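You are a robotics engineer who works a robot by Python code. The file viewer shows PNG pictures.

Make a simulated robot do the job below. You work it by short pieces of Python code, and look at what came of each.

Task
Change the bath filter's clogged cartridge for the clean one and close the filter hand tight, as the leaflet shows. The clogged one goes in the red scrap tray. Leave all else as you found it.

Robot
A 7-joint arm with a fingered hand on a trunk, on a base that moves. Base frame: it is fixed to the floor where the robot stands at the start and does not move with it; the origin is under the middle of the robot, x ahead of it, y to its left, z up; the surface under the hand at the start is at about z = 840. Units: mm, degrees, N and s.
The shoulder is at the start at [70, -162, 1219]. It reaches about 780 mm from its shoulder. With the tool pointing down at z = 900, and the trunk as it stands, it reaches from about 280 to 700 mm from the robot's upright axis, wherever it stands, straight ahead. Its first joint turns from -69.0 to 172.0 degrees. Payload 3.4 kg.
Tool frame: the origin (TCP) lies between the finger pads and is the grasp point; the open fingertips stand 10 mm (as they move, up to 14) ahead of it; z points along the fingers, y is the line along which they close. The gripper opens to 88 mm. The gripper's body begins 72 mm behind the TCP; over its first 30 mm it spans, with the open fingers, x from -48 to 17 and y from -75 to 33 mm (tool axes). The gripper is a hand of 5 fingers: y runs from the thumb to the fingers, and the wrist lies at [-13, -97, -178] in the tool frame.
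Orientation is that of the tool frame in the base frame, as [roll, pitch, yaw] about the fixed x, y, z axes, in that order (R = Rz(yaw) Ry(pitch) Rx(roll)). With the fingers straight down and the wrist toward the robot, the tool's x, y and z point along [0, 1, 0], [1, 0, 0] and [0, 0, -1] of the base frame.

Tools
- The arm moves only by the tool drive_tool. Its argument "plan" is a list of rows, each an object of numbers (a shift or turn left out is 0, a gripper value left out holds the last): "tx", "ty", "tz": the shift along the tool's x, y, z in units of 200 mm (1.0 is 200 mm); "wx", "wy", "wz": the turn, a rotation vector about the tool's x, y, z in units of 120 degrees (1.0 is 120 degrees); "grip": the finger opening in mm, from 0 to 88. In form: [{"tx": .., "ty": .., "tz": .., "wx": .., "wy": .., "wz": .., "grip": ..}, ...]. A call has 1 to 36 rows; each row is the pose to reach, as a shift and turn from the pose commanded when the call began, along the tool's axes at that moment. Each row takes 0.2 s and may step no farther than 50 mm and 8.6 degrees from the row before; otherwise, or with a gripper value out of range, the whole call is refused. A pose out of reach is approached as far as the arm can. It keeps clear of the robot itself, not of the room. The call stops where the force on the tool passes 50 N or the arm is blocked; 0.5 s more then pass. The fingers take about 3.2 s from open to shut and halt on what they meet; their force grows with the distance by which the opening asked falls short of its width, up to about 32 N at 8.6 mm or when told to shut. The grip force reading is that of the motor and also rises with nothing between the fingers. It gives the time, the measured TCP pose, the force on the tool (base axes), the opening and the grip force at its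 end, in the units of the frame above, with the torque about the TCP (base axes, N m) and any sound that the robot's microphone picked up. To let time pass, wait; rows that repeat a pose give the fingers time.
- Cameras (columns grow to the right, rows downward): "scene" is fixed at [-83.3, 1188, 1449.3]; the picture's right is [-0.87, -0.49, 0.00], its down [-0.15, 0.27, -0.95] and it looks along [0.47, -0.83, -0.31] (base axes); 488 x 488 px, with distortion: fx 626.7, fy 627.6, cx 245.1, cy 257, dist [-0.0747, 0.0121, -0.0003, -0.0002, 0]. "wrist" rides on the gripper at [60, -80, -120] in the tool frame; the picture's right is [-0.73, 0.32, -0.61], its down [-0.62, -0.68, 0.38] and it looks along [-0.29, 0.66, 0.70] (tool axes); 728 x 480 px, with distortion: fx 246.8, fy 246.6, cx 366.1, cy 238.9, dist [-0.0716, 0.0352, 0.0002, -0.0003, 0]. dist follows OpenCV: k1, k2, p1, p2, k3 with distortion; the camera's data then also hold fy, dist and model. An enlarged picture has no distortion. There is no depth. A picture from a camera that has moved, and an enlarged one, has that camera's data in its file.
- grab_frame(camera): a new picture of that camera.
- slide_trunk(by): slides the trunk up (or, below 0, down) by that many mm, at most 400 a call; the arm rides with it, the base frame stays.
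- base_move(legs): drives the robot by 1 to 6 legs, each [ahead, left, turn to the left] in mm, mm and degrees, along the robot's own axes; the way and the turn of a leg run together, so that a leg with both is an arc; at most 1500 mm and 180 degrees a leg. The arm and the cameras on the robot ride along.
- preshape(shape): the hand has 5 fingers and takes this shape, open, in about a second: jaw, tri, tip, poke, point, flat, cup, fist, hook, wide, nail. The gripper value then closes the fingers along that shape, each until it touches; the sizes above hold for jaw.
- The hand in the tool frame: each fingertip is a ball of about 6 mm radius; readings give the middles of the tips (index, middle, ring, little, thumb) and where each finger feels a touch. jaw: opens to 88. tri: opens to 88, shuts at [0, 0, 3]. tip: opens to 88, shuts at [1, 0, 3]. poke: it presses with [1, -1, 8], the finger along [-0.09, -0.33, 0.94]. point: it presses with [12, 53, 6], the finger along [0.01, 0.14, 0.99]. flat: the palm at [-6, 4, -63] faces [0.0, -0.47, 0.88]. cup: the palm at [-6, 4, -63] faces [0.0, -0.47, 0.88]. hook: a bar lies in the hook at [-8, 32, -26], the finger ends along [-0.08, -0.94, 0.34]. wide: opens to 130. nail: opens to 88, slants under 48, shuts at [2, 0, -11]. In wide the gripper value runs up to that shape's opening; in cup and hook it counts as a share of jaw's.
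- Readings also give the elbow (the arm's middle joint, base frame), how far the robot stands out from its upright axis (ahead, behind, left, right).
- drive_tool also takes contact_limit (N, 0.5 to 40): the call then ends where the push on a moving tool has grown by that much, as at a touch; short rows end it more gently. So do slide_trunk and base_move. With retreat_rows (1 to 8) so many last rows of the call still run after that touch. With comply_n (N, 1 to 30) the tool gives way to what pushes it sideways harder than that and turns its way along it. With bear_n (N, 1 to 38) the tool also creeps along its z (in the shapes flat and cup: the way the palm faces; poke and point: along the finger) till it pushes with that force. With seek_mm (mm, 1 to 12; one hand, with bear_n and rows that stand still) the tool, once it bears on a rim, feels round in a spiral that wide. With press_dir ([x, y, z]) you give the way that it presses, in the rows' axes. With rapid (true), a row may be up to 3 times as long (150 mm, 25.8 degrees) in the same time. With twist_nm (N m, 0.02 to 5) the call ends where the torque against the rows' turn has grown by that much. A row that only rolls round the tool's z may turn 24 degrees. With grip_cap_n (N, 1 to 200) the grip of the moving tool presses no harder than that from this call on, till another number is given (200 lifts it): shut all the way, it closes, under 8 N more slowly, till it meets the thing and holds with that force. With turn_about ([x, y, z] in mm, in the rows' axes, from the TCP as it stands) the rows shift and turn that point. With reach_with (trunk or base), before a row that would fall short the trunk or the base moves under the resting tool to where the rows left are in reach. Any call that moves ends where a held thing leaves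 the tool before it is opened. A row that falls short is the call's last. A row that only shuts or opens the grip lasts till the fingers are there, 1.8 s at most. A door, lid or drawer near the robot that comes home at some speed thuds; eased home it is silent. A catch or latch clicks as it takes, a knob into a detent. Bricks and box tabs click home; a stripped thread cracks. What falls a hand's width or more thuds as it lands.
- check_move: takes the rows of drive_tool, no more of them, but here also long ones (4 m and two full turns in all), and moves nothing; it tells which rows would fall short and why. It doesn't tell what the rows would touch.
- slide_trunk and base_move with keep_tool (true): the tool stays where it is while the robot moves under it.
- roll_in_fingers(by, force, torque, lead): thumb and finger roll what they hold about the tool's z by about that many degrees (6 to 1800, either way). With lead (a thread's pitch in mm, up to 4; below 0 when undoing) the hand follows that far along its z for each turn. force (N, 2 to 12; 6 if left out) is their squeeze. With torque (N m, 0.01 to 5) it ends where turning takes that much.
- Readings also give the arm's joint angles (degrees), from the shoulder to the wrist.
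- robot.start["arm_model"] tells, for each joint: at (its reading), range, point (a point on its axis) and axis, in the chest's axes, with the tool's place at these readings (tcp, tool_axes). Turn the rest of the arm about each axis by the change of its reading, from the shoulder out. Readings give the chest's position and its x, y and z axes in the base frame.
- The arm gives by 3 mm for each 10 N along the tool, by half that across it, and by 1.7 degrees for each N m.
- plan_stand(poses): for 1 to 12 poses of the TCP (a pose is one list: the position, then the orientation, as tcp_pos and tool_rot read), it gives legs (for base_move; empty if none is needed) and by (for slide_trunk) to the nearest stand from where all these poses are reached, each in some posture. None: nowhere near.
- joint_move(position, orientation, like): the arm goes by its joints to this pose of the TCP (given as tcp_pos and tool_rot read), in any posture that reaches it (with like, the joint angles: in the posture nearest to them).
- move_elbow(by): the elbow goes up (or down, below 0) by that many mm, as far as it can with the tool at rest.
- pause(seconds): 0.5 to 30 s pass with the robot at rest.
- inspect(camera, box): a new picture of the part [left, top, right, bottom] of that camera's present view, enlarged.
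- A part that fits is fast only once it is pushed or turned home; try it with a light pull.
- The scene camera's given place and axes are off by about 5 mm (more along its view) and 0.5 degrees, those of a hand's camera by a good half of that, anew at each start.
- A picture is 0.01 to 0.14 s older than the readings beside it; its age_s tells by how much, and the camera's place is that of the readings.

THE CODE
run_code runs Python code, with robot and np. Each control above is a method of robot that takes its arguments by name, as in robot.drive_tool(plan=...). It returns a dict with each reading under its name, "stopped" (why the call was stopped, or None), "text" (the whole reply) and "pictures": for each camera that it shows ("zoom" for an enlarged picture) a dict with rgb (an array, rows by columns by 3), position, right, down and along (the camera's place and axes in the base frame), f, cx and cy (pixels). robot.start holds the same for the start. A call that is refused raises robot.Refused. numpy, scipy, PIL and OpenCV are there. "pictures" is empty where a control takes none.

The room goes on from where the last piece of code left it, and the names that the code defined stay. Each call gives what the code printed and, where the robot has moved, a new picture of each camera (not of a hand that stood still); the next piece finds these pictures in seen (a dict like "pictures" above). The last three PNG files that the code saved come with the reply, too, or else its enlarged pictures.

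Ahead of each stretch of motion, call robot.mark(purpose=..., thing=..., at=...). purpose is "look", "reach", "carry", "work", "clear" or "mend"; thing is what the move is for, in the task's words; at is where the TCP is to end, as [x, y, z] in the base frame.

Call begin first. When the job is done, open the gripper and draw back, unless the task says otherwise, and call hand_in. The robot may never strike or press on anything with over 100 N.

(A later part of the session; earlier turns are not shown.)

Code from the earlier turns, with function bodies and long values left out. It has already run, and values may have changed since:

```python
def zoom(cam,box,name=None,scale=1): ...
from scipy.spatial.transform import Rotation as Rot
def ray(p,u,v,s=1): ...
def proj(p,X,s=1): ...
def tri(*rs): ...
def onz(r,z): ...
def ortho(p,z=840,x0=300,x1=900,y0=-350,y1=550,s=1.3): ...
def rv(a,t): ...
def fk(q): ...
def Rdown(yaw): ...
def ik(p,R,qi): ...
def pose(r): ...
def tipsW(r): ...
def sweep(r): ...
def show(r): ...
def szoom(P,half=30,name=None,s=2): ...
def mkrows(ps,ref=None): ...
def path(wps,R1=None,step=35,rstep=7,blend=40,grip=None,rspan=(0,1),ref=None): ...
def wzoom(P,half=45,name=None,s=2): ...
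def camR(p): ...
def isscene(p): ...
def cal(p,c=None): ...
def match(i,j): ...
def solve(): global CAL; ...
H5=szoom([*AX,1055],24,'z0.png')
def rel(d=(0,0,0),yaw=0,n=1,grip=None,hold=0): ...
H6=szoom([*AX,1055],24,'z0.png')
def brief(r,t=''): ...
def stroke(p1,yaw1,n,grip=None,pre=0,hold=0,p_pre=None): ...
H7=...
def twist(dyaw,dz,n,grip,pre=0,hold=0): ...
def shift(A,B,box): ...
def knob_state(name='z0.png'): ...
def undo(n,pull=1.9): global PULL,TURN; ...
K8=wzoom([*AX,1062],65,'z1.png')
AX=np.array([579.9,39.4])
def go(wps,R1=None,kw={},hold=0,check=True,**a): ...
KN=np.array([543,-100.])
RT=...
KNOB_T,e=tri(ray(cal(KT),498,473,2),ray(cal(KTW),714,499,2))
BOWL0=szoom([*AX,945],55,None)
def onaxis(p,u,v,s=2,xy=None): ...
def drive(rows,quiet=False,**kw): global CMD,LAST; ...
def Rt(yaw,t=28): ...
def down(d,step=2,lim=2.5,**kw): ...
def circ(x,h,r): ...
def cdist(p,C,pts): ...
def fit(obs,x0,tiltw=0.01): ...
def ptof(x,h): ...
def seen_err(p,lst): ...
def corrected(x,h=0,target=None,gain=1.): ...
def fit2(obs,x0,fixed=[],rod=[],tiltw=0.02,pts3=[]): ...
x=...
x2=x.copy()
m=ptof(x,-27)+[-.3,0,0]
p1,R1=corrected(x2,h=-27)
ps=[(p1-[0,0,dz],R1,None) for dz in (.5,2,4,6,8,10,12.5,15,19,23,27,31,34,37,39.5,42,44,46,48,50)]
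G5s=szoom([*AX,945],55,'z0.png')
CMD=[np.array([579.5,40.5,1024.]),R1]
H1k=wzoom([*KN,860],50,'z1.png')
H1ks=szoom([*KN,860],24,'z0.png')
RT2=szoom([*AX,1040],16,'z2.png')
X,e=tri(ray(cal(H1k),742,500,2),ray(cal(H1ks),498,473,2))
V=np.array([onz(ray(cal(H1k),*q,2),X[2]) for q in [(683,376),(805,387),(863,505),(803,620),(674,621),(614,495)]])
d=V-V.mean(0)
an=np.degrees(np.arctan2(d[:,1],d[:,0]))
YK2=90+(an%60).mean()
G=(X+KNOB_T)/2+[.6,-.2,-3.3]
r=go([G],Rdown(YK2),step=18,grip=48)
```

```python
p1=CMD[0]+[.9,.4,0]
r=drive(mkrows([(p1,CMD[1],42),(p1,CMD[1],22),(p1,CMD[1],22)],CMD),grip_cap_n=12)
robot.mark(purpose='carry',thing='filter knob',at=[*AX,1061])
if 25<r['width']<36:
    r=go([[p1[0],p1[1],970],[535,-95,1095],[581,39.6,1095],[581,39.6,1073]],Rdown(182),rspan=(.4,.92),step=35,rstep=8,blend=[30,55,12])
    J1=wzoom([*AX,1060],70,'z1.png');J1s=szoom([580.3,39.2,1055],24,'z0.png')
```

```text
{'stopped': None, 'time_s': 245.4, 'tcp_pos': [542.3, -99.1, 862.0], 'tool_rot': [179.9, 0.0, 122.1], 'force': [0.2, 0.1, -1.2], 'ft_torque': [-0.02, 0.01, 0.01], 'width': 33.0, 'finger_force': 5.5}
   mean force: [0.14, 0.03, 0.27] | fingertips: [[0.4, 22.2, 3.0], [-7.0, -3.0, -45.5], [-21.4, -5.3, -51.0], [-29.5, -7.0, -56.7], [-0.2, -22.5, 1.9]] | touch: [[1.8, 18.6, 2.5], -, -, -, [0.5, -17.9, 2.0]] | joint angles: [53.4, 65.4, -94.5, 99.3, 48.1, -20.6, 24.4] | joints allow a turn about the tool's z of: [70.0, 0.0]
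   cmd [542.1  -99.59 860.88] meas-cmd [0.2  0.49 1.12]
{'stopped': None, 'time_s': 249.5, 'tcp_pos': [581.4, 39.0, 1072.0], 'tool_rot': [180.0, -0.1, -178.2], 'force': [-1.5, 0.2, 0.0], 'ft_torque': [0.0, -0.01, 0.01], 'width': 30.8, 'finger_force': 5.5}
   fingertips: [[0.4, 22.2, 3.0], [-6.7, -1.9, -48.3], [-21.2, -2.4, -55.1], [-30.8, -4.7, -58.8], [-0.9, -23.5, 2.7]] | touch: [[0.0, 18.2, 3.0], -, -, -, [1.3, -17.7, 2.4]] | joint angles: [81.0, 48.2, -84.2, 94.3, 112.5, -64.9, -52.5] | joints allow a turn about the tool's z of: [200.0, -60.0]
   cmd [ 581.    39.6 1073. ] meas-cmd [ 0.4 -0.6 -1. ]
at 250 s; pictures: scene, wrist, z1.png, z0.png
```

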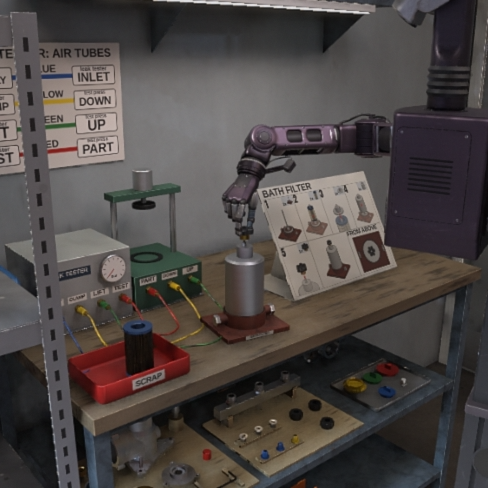

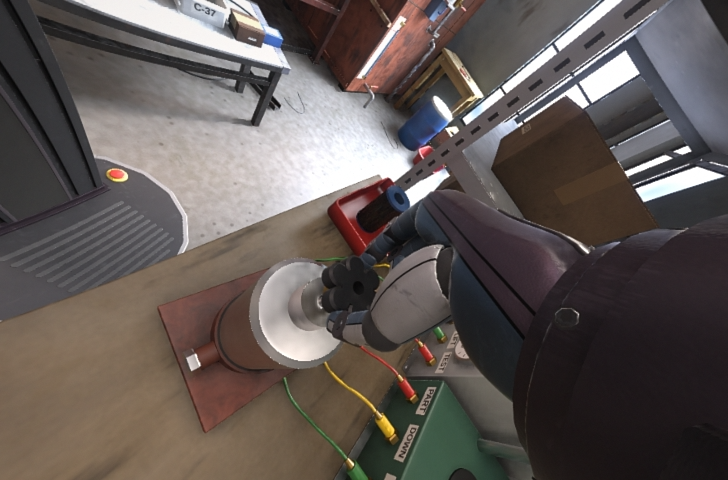

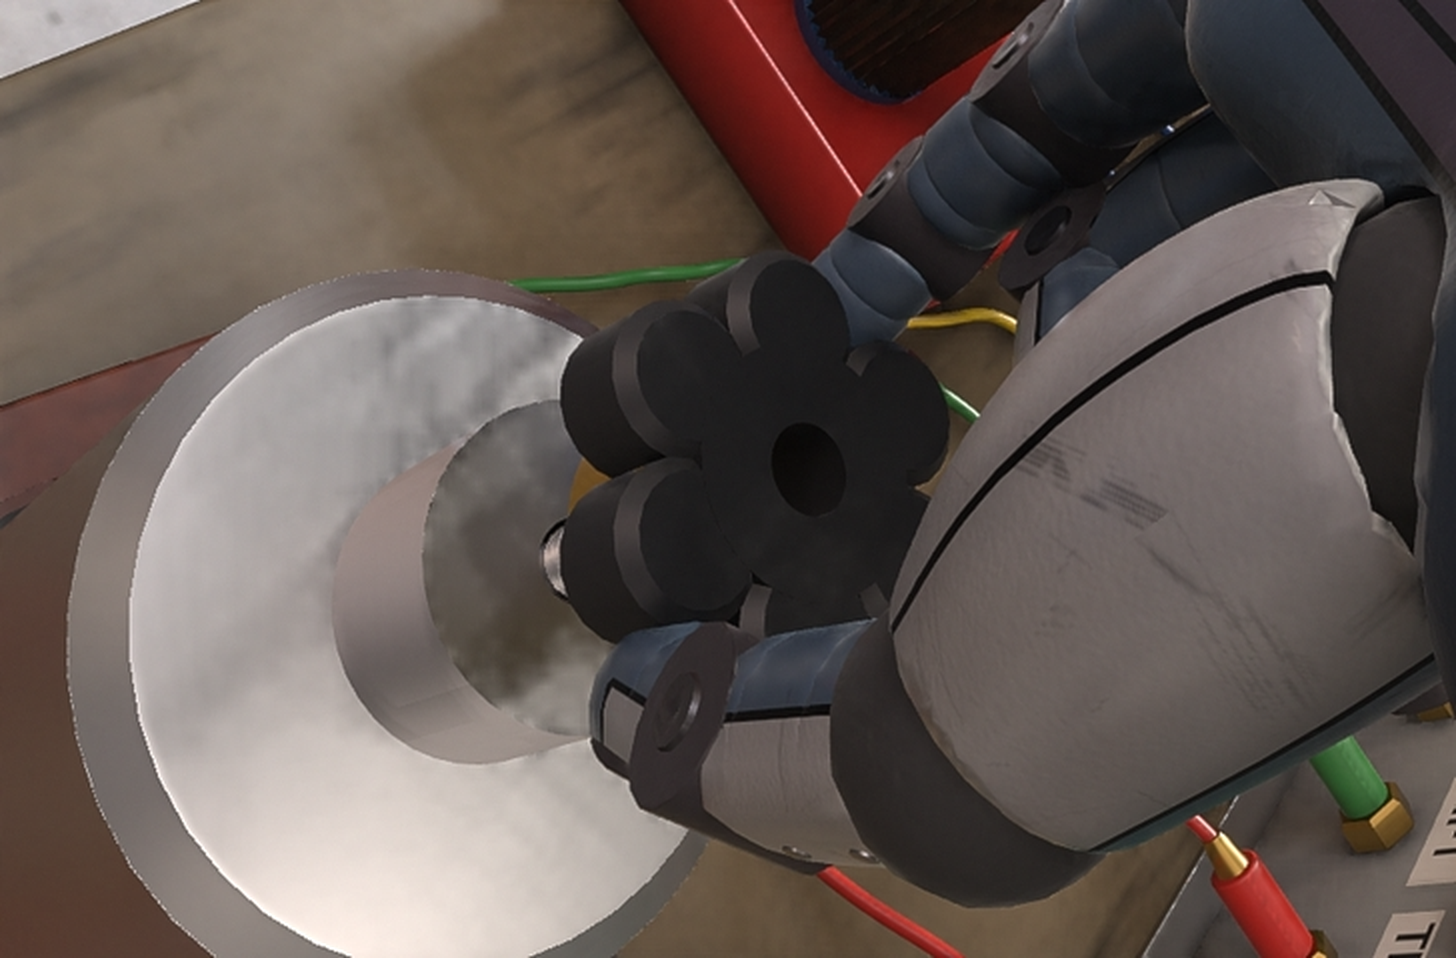

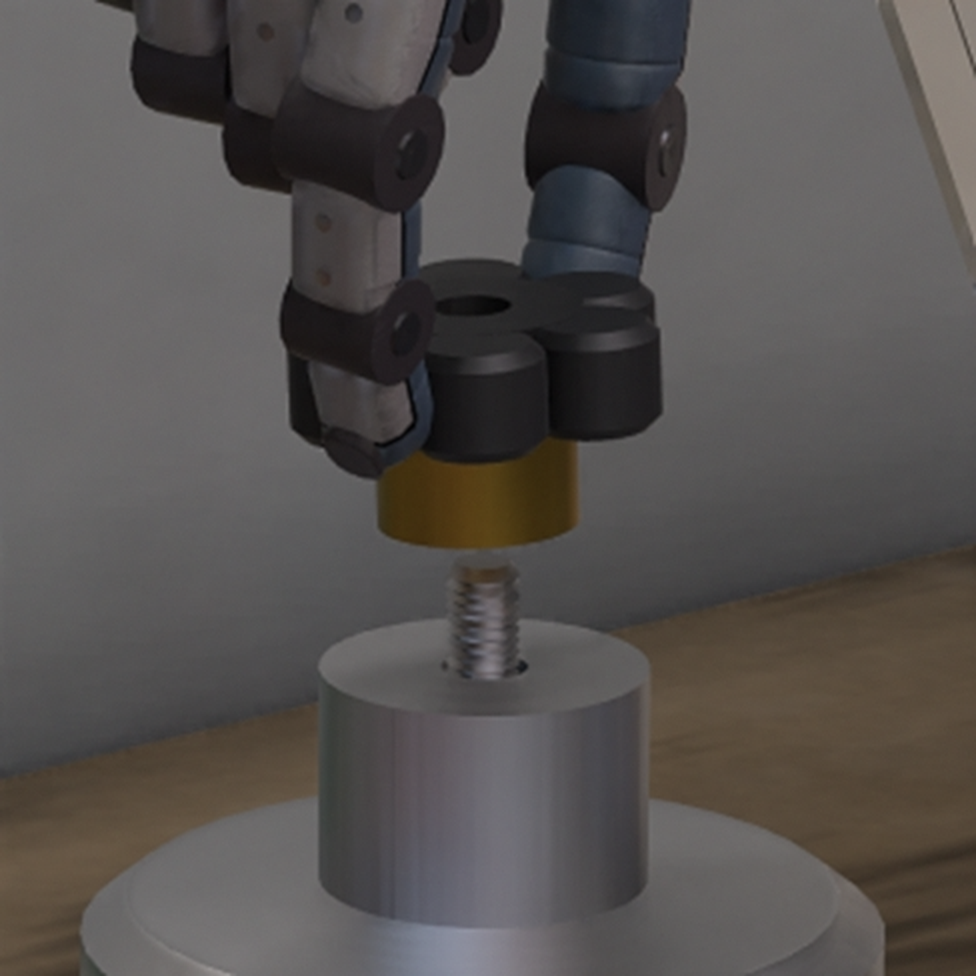

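```python
x=fit2([(J1,0,4.2,[(771,462),(847,476),(803,422),(815,516)]),(J1s,0,4.2,[(436,305),(511,304),(473,294),(473,316)]),(J1s,-24.5,10.9,[(378,521),(580,517),(479,548)])],[580,39.5,1076],
  fixed=[(J1,1034.4,18,[(422,550),(455,443),(520,404),(450,660),(520,720),(575,735)]),(J1,1010.6,18,[(331,600),(360,695),(480,764)])],tiltw=.1)
print(ptof(x,-24.5))
xk=fit2([(K8,0,4.2,[(694,497),(776,511),(729,453),(741,555)]),(H7,0,4.2,[(443,390),(518,390),(480,379),(480,401)]),(H7,-24.5,10.9,[(380,605),(582,605),(481,634)])],[580,39.5,1066],
  fixed=[(K8,1034.4,18,[(366,570),(405,445),(395,680),(470,745),(520,765)]),(K8,1010.6,18,[(258,625),(290,725),(420,803)])],tiltw=.1)
print(ptof(xk,-24.5))
```

```text
pose [ 580.94   39.83 1075.81   -0.37    1.52    0.41    1.51   -0.71] rms 0.19 [ 0.2  0.1  0.1  0.1 -0.  -0.2 -0.1  0.3  0.1  0.1 -0.2 -0.2  0.5 -0.1  0.1 -0.1  0.1 -0.  -0.3  0.4 -0.   0.2  0.1  0.2 -0.1]
[ 580.29   39.67 1051.32]
pose [ 580.78   38.69 1065.98    0.09    0.66    0.5     1.17   -0.88] rms 0.15 [ 0.   0.1  0.1  0.1 -0.1 -0.1 -0.1  0.2  0.1  0.1 -0.1 -0.1 -0.   0.3 -0.4 -0.1  0.1 -0.   0.3  0.   0.1  0.1  0.2 -0.1]
[ 580.5    38.73 1041.48]
at 250 s; pictures: none, as the robot has not moved
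```

```python
p1,R1=corrected(x,h=-24.5,gain=.5);print(p1-CMD[0])
ps=[(p1-[0,0,dz],R1,15) for dz in (.7,2,3.5,5,6.5,8,9.5,11,12.3,13.6,15)]
r=drive(mkrows(ps,CMD),contact_limit=4)
if r['stopped']: CMD=[np.array([p1[0],p1[1],r['tcp_pos'][2]]),R1]
J2=wzoom([*AX,1060],70,'z1.png');print(knob_state())
```

```text
[-0.68 -0.34  0.01]
{'stopped': "stopped in row 11: the force on the tool changed by as much as was asked; the commanded pose now lies on the row's line, as far along as the tool got", 'time_s': 252.5, 'tcp_pos': [580.3, 39.1, 1060.5], 'tool_rot': [179.6, 0.6, -178.3], 'force': [0.9, 0.0, 1.8], 'ft_torque': [-0.05, -0.02, -0.03], 'width': 30.8, 'finger_force': 8.2}
   fingertips: [[0.4, 22.2, 3.0], [-6.7, -1.9, -48.3], [-21.2, -2.4, -55.1], [-30.8, -4.7, -58.8], [-0.3, -21.9, 2.9]] | touch: [[1.3, 18.6, 3.1], -, -, -, [-0.2, -18.4, 3.7]] | joint angles: [79.3, 48.6, -84.2, 94.8, 111.3, -63.1, -53.4] | joints allow a turn about the tool's z of: [200.0, -60.0] | stopped in row 11: the force on the tool changed by as much as was asked; the commanded pose now lies on the row's line, as far along as the tool got
   cmd [ 580.3   39.1 1060.5] meas-cmd [0. 0. 0.]
(np.float32(5.215728), np.float32(3.0281005), 0.95)
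at 253 s; pictures: scene, wrist, z1.png, z0.png
```

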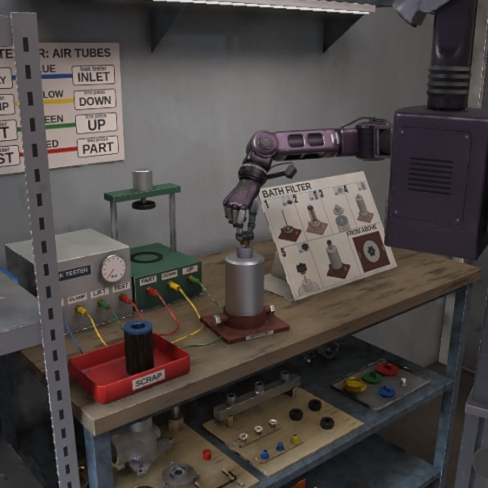

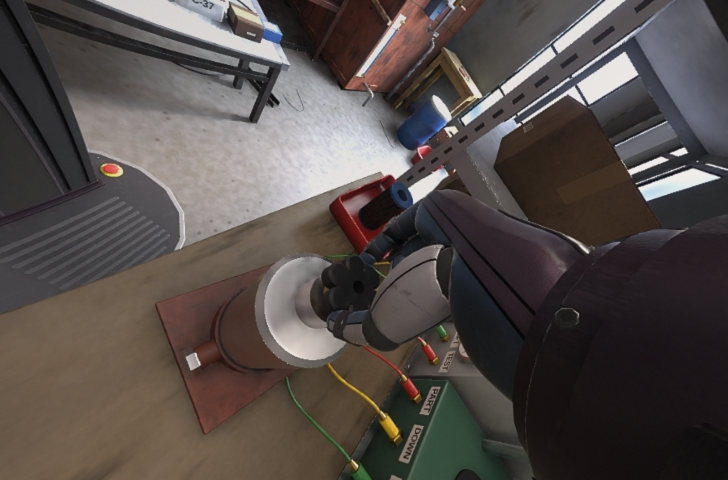

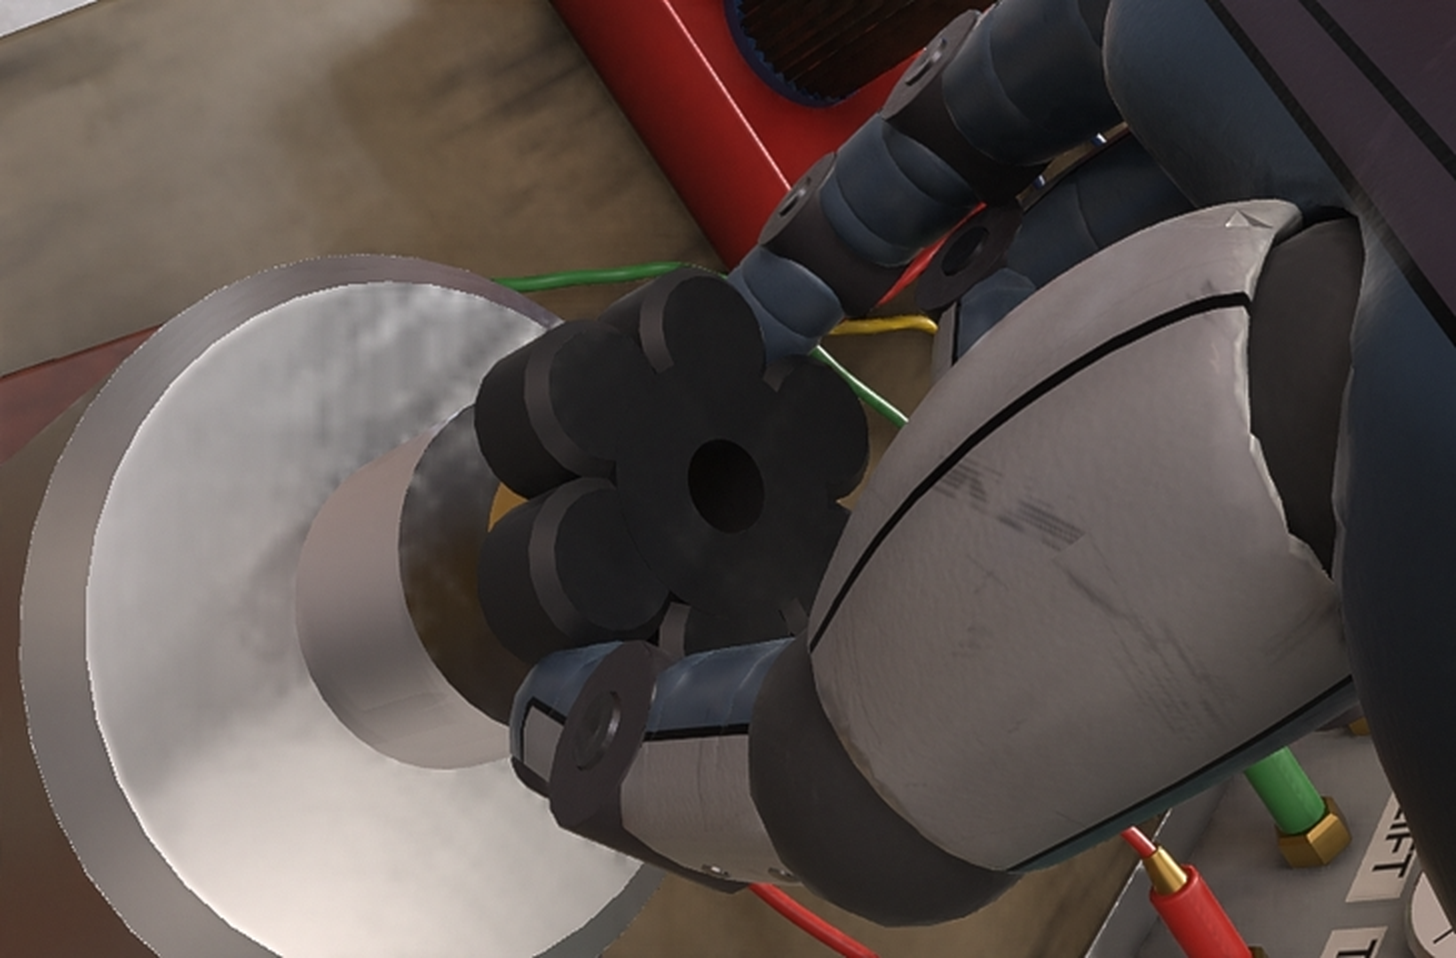

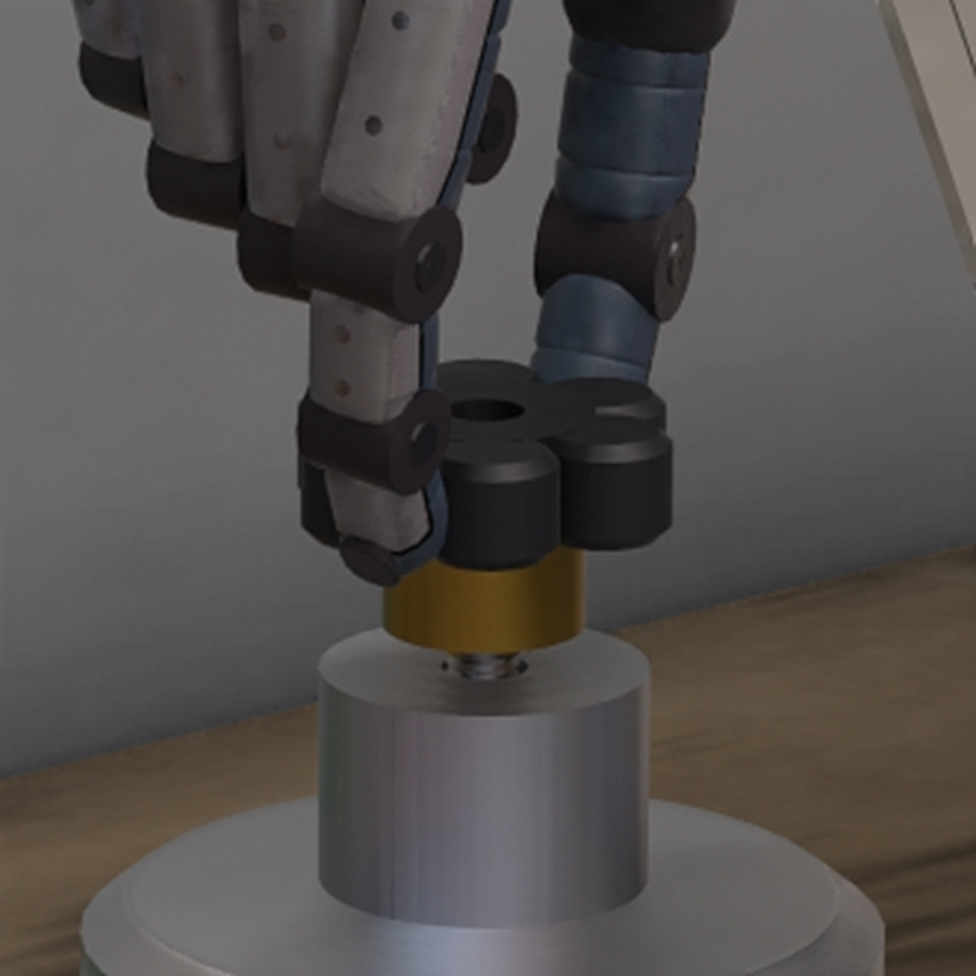

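```python
robot.mark(purpose='work',thing='filter knob',at=[580.2,39.3,1056])
KC=np.array([580.3,39.3])
def sweepto(z,yaw1,n,grip,pre=0,hold=0):
    p,R=CMD;y0=Rot.from_matrix(R).as_euler('xyz',degrees=True)[2]%360
    w=Rot.from_matrix(R@Rdown(y0).T).as_rotvec()
    v=np.r_[.5,np.ones(n-2),.5];f=np.cumsum(v)/v.sum()
    out=[(p,R,grip)]*pre+[(p+(np.array([*KC,z])-p)*t,Rot.from_rotvec(w*(1-t)).as_matrix()@Rdown(y0+(yaw1-y0)*t),grip) for t in f]
    return mkrows(out+[out[-1]]*hold,CMD)
r=drive(sweepto(1059.0,58.3,16,15,hold=1),twist_nm=.3)
J3s=szoom([580.3,39.2,1055],24,'z0.png');print(shift(H6,J3s,(150,235,275,340)))
```

```text
{'stopped': None, 'time_s': 256.6, 'tcp_pos': [580.6, 38.9, 1058.9], 'tool_rot': [-179.9, -0.1, 58.3], 'force': [0.1, -0.3, 2.6], 'ft_torque': [-0.02, -0.02, 0.05], 'width': 31.9, 'finger_force': 10.1}
   fingertips: [[0.3, 21.2, 3.1], [-6.7, -1.9, -48.3], [-21.2, -2.4, -55.1], [-30.8, -4.7, -58.8], [0.3, -21.8, 2.1]] | touch: [[0.4, 19.1, 3.6], -, -, -, [1.1, -18.1, 1.5]] | joint angles: [108.5, 29.7, -124.1, 119.7, 59.4, -81.0, 127.5] | joints allow a turn about the tool's z of: [80.0, -70.0]
   cmd [ 580.3   39.3 1059. ] meas-cmd [ 0.3 -0.4 -0.1]
(np.float32(-1.1460571), np.float32(-17.37358), 0.9610093235969543)
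at 257 s; pictures: scene, wrist, z0.png
```

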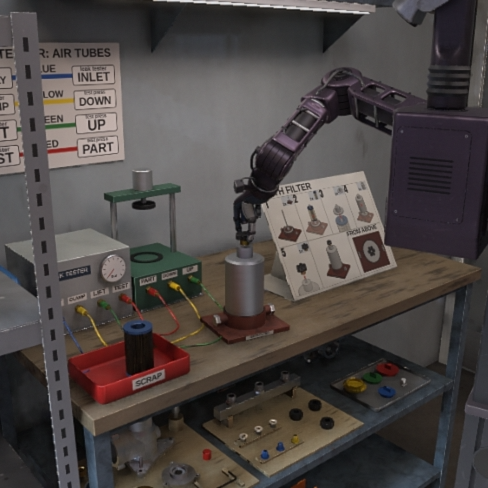

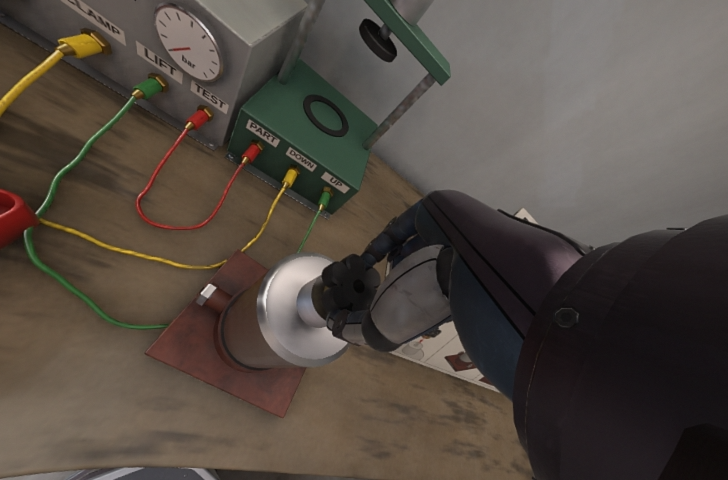

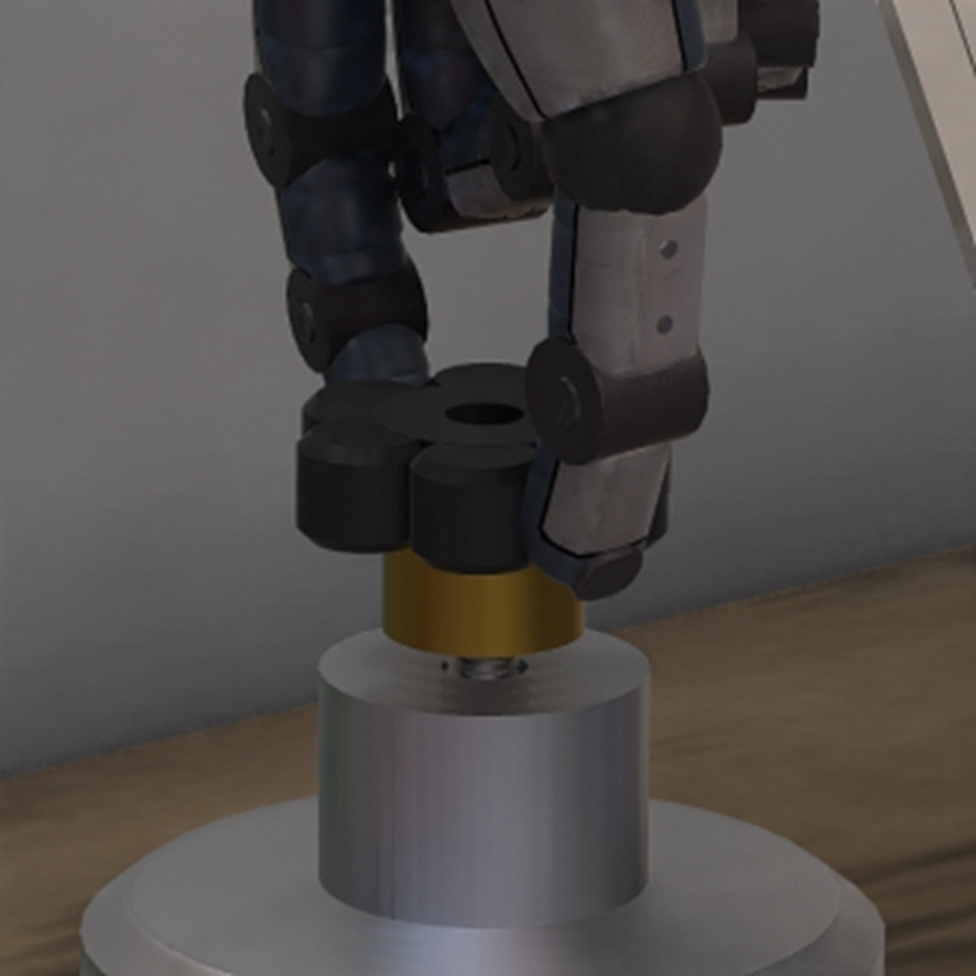

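```python
def state2(name='z0.png'):
    H=szoom([580.3,39.2,1055],24,name)
    _,dy,m1=shift(J3s,H,(146,188,200,280));dx,_,m2=shift(J3s,H,(198,225,255,290))
    return 4.77-dy*.2262,-2+np.degrees(dx*.217/14),round(min(m1,m2),2)
RISE=4.77;YG=177.5
def run_down(n):
    global RISE,YG
    for i in range(n):
        zt=1059.0+RISE-3.2
        r=drive(sweepto(zt,YG,8,52,pre=1),quiet=True)
        if r['stopped']: brief(r,'back');break
        r=drive(sweepto(zt-1.0,65,9,18,pre=1,hold=1),quiet=True,twist_nm=.3)
        h,ph,m=state2();brief(r,f'rise {h:.2f} phase {ph:.1f} m {m}')
        ok=abs(RISE-h-.41)<.25;RISE=h;YG=186
        if r['stopped'] or not ok or h<.55: break
try: run_down(11)
except robot.Refused as e: print(e)
```

```text
rise 4.12 phase 5.7 m 0.78 None 263.0 [581.1, 39.4, 1059.3] [180.0, -0.3, 65.0] F [2.3, -1.5, 0.0] T [-0.02, 0.01, 0.05] w 31.9 11.7 []
rise 44.14 phase 7.8 m 0.77 None 269.5 [581.0, 38.2, 1058.5] [180.0, -0.1, 65.0] F [1.0, -0.6, 0.0] T [-0.03, -0.02, 0.03] w 30.4 11.8 []
at 269 s; pictures: scene, wrist, z0.png
```

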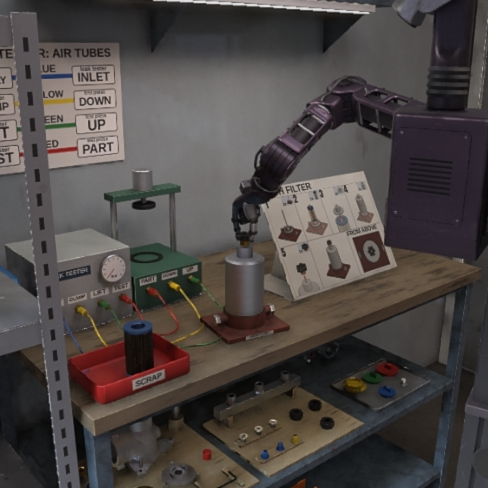

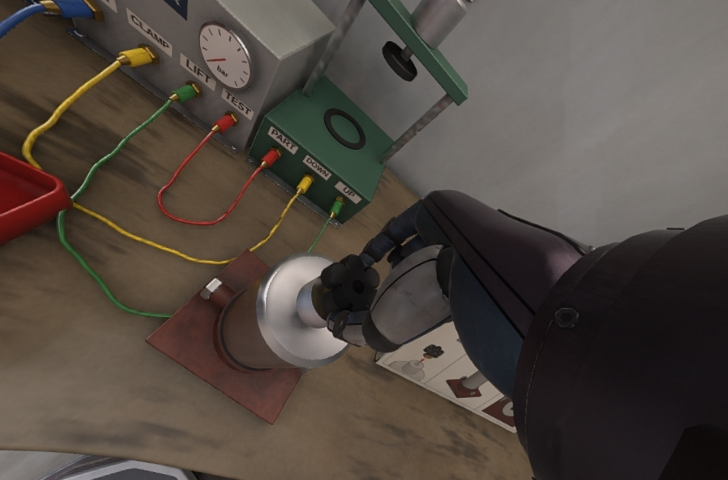

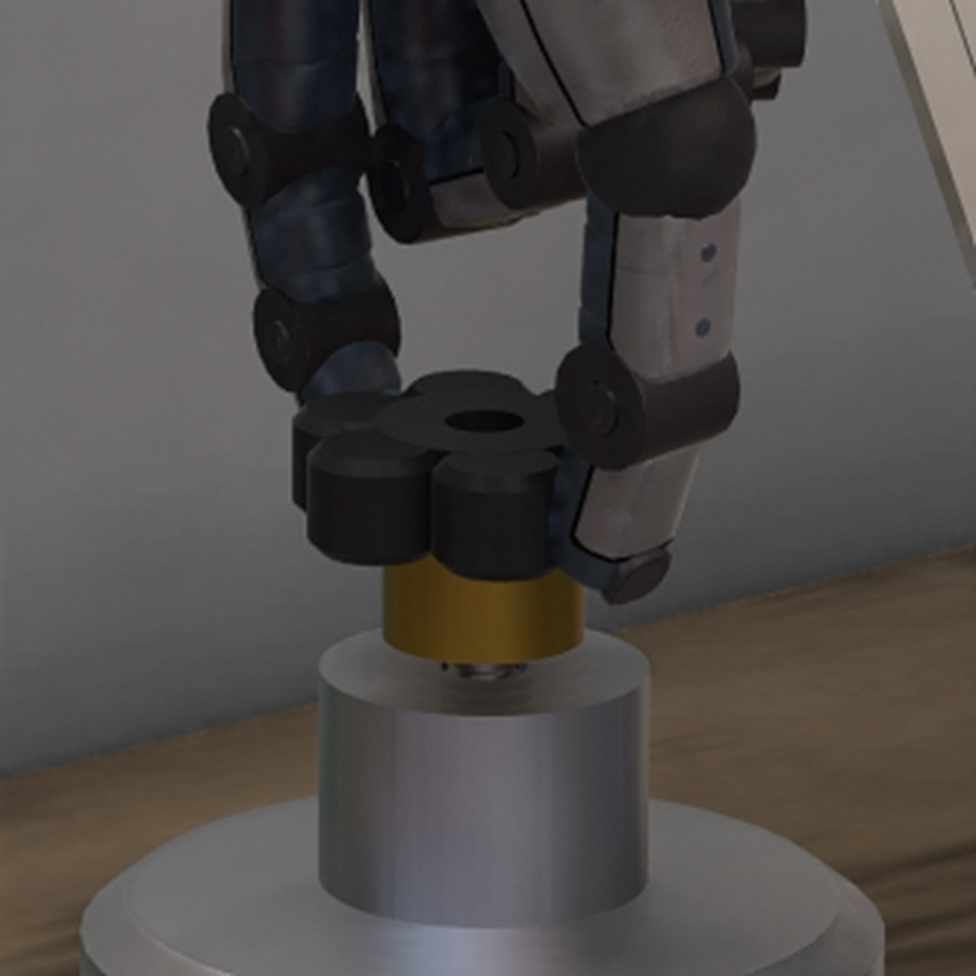

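```python
J4s=szoom([580.3,39.2,1055],24,None)
def shiftl(A,B,box,m=26):
    l,t,r_,b=box
    cut=lambda P:dict(rgb=np.ascontiguousarray(P['rgb'][t-m:b+m,l-m:r_+m]))
    return shift(cut(A),cut(B),(m,m,m+r_-l,m+b-t))
HB=(219,217,266,237)
def state2(name='z0.png'):
    H=szoom([580.3,39.2,1055],24,name)
    _,dy,m1=shiftl(H5,H,HB);dx,_,m2=shiftl(J4s,H,(150,232,262,294))
    return -dy*.2262,7.5+np.degrees(dx*.217/11),round(min(m1,m2),2)
RISE,ph,m=state2();print(RISE,ph,m)
YG=186.5
if 3.5<RISE<4.2: run_down(9)
```

```text
3.7904818 7.4881883 0.97
rise 3.36 phase 6.2 m 0.98 None 275.8 [581.9, 41.7, 1059.5] [-179.9, -0.4, 64.9] F [2.6, -1.8, 0.8] T [-0.01, -0.03, 0.06] w 30.2 11.8 []
rise 2.94 phase 5.5 m 0.97 None 282.2 [581.5, 39.8, 1059.4] [179.9, -0.1, 65.0] F [2.0, -0.9, 1.6] T [-0.02, -0.03, 0.04] w 28.8 11.9 []
rise 2.52 phase 8.0 m 0.97 None 288.5 [581.7, 38.6, 1056.0] [179.9, -0.3, 65.2] F [2.8, -2.5, 0.9] T [-0.01, -0.02, 0.08] w 28.9 12.1 []
rise 2.10 phase 5.8 m 0.97 None 294.9 [580.2, 38.4, 1056.2] [-179.8, -0.2, 65.0] F [1.4, -0.7, 1.2] T [-0.04, 0.01, 0.04] w 29.3 11.5 []
rise 1.68 phase 6.5 m 0.96 None 301.0 [580.6, 39.2, 1056.3] [180.0, -0.4, 65.1] F [1.5, -1.6, -0.6] T [0.02, -0.02, 0.05] w 30.6 11.6 []
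rise 1.27 phase 5.7 m 0.96 None 307.7 [581.9, 38.4, 1057.0] [-179.9, 0.0, 64.8] F [2.0, -1.9, 1.1] T [-0.01, -0.03, 0.04] w 28.5 12.4 []
rise 0.85 phase 6.6 m 0.97 None 313.9 [581.3, 39.0, 1056.3] [-179.8, -0.3, 65.3] F [2.4, -0.7, 1.9] T [0.02, -0.07, 0.06] w 32.2 12.2 []
rise 0.42 phase 6.1 m 0.97 None 320.6 [581.3, 38.6, 1055.7] [179.8, -0.2, 65.1] F [1.2, -1.2, 2.0] T [0.01, -0.01, 0.05] w 30.9 11.6 []
at 321 s; pictures: scene, wrist, z0.png
```

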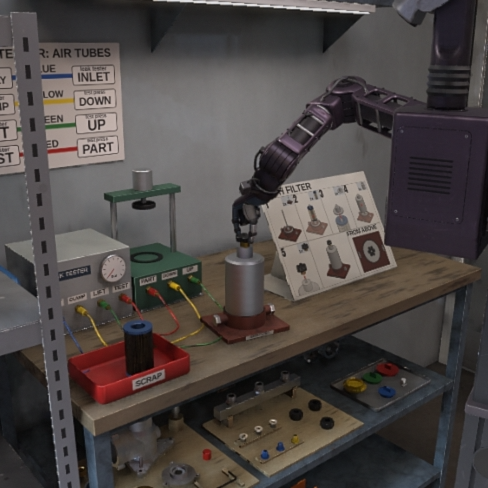

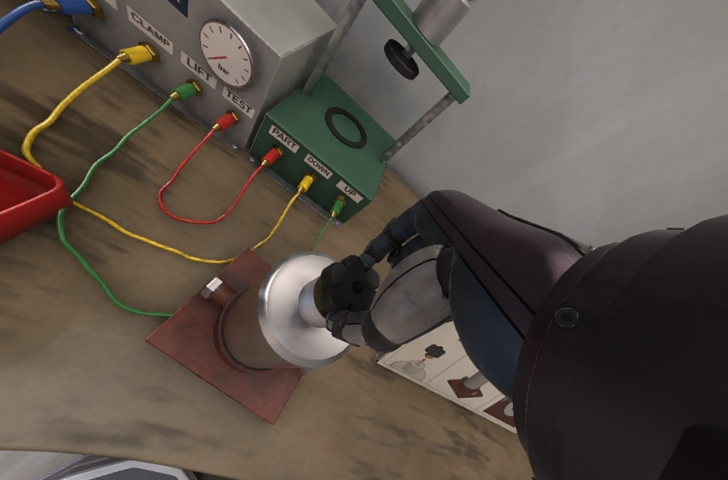

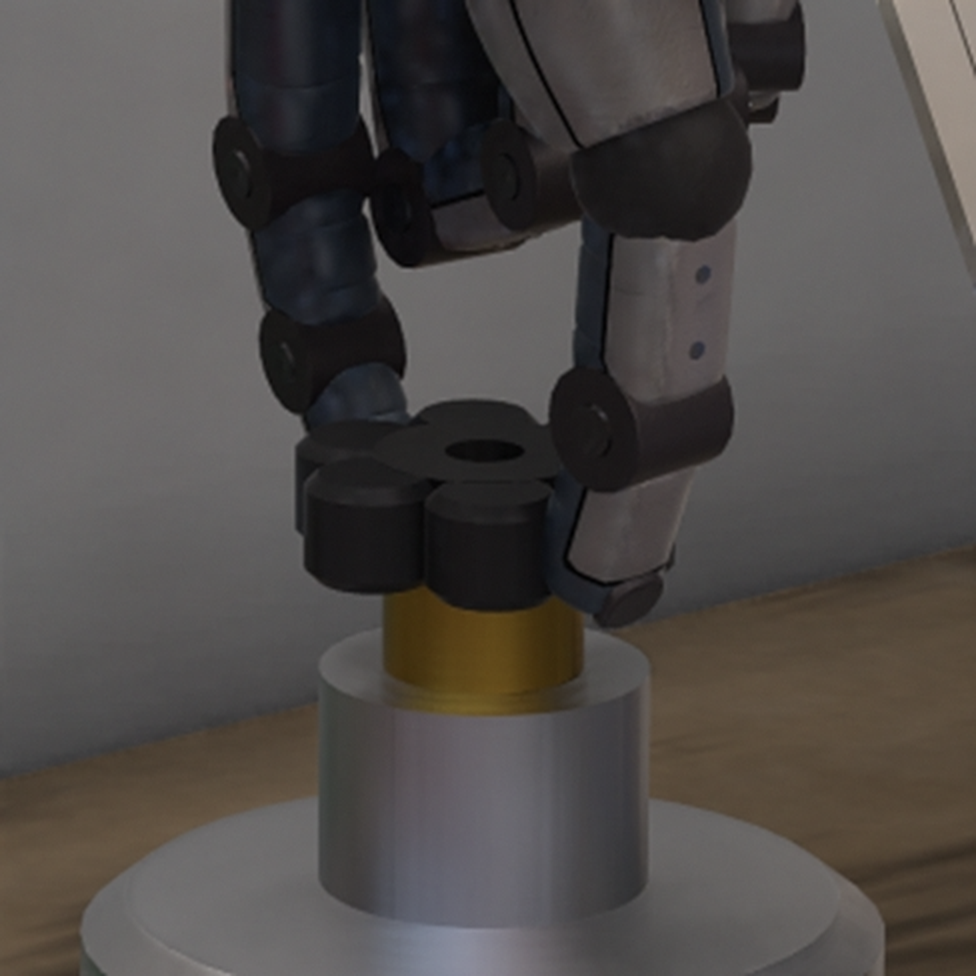

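```python
KC=np.array([580.5,39.2])
r=drive(sweepto(1056.0,185,8,52,pre=1),quiet=True);brief(r)
r=drive(sweepto(1055.4,64,14,0,pre=2,hold=1),twist_nm=.4,grip_cap_n=30)
print(state2())
```

```text
None 324.0 [580.1, 39.5, 1055.1] [179.8, 0.0, -175.1] F [0.6, -0.4, 0.6] T [0.0, -0.01, 0.0] w 53.2 0.0 []
{'stopped': None, 'time_s': 329.1, 'tcp_pos': [580.6, 39.5, 1055.1], 'tool_rot': [-179.9, -0.3, 64.0], 'force': [1.2, -0.5, -0.8], 'ft_torque': [-0.02, -0.02, -0.03], 'width': 27.9, 'finger_force': 14.0}
   fingertips: [[-0.5, 21.1, 3.7], [-6.7, -1.3, -49.5], [-21.0, -3.1, -55.0], [-32.3, -4.2, -59.4], [0.3, -22.3, 2.0]] | touch: [[0.3, 18.0, 3.7], -, -, -, [1.3, -17.1, 2.2]] | joint angles: [107.6, 32.1, -123.7, 121.1, 55.8, -78.8, 122.7] | joints allow a turn about the tool's z of: [80.0, -70.0]
   cmd [ 580.5   39.2 1055.4] meas-cmd [ 0.1  0.3 -0.3]
(np.float32(-0.005010339), np.float32(5.532583), 0.92)
at 329 s; pictures: scene, wrist, z0.png
```

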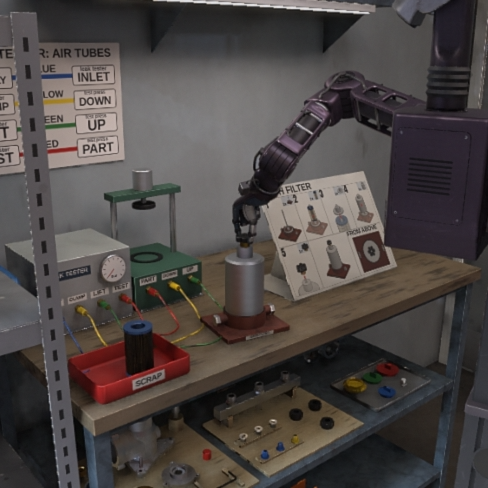

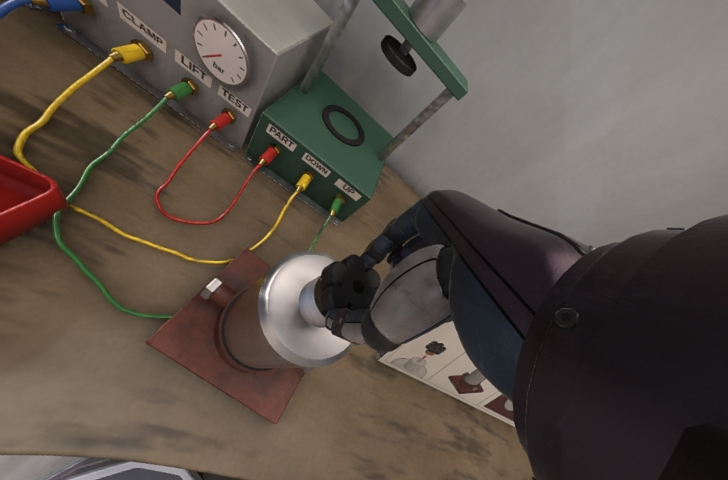

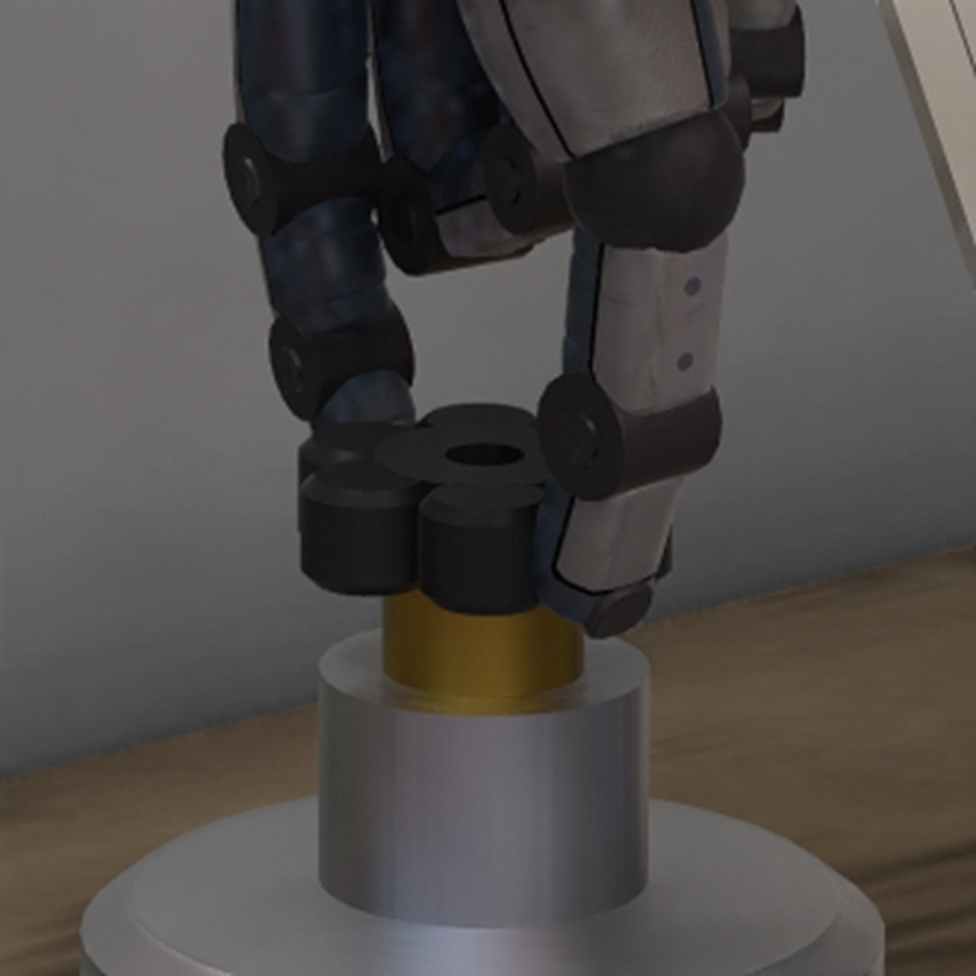

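```python
r=drive(sweepto(1055.4,181,8,52,pre=1),quiet=True);brief(r)
r=drive([dict(grip=0)]*4,quiet=True,grip_cap_n=32);brief(r)
def turn_until(deg,step,tq):
    global CMD
    n=int(np.ceil(deg/step));p=CMD[0].copy()
    r=drive([dict(wz=deg*(i+1)/n/120) for i in range(n)],twist_nm=tq)
    if r['stopped']: CMD=[p,Rdown(r['tool_rot'][2])]
    return r
r=turn_until(110,3.2,.4)
T1=wzoom([*AX,1055],65,'z1.png');print(state2())
```

```text
None 332.1 [580.3, 38.9, 1054.4] [179.7, 0.2, -179.2] F [0.4, 0.4, -0.8] T [-0.01, -0.05, 0.01] w 55.2 0.0 []
 None 334.5 [581.1, 37.3, 1054.3] [179.7, 0.2, -179.1] F [0.26, -0.73, 0.05] T [0.02, -0.03, 0.0] w 25.2 32.3 []
{'stopped': 'stopped in row 23: the torque grew by the amount asked; the commanded pose is now the measured one', 'time_s': 341.0, 'tcp_pos': [579.3, 39.5, 1053.7], 'tool_rot': [179.9, -0.3, 114.3], 'force': [-1.4, -0.1, 0.0], 'ft_torque': [0.03, 0.01, 0.41], 'width': 25.2, 'finger_force': 31.6}
   fingertips: [[-0.6, 20.3, 3.1], [-7.0, -2.2, -48.5], [-21.5, -3.5, -55.0], [-30.5, -4.4, -59.1], [-0.5, -20.3, 2.4]] | touch: [[-1.6, 19.0, 3.7], -, -, -, [0.4, -18.3, 2.0]] | joint angles: [100.1, 50.5, -115.2, 121.3, 52.0, -49.4, 63.3] | joints allow a turn about the tool's z of: [130.0, -20.0] | stopped in row 23: the torque grew by the amount asked; the commanded pose is now the measured one
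   cmd [ 579.3   39.5 1053.7] meas-cmd [0. 0. 0.]
(np.float32(-0.19244957), np.float32(3.3399568), 0.84)
at 341 s; pictures: scene, wrist, z1.png, z0.png
```

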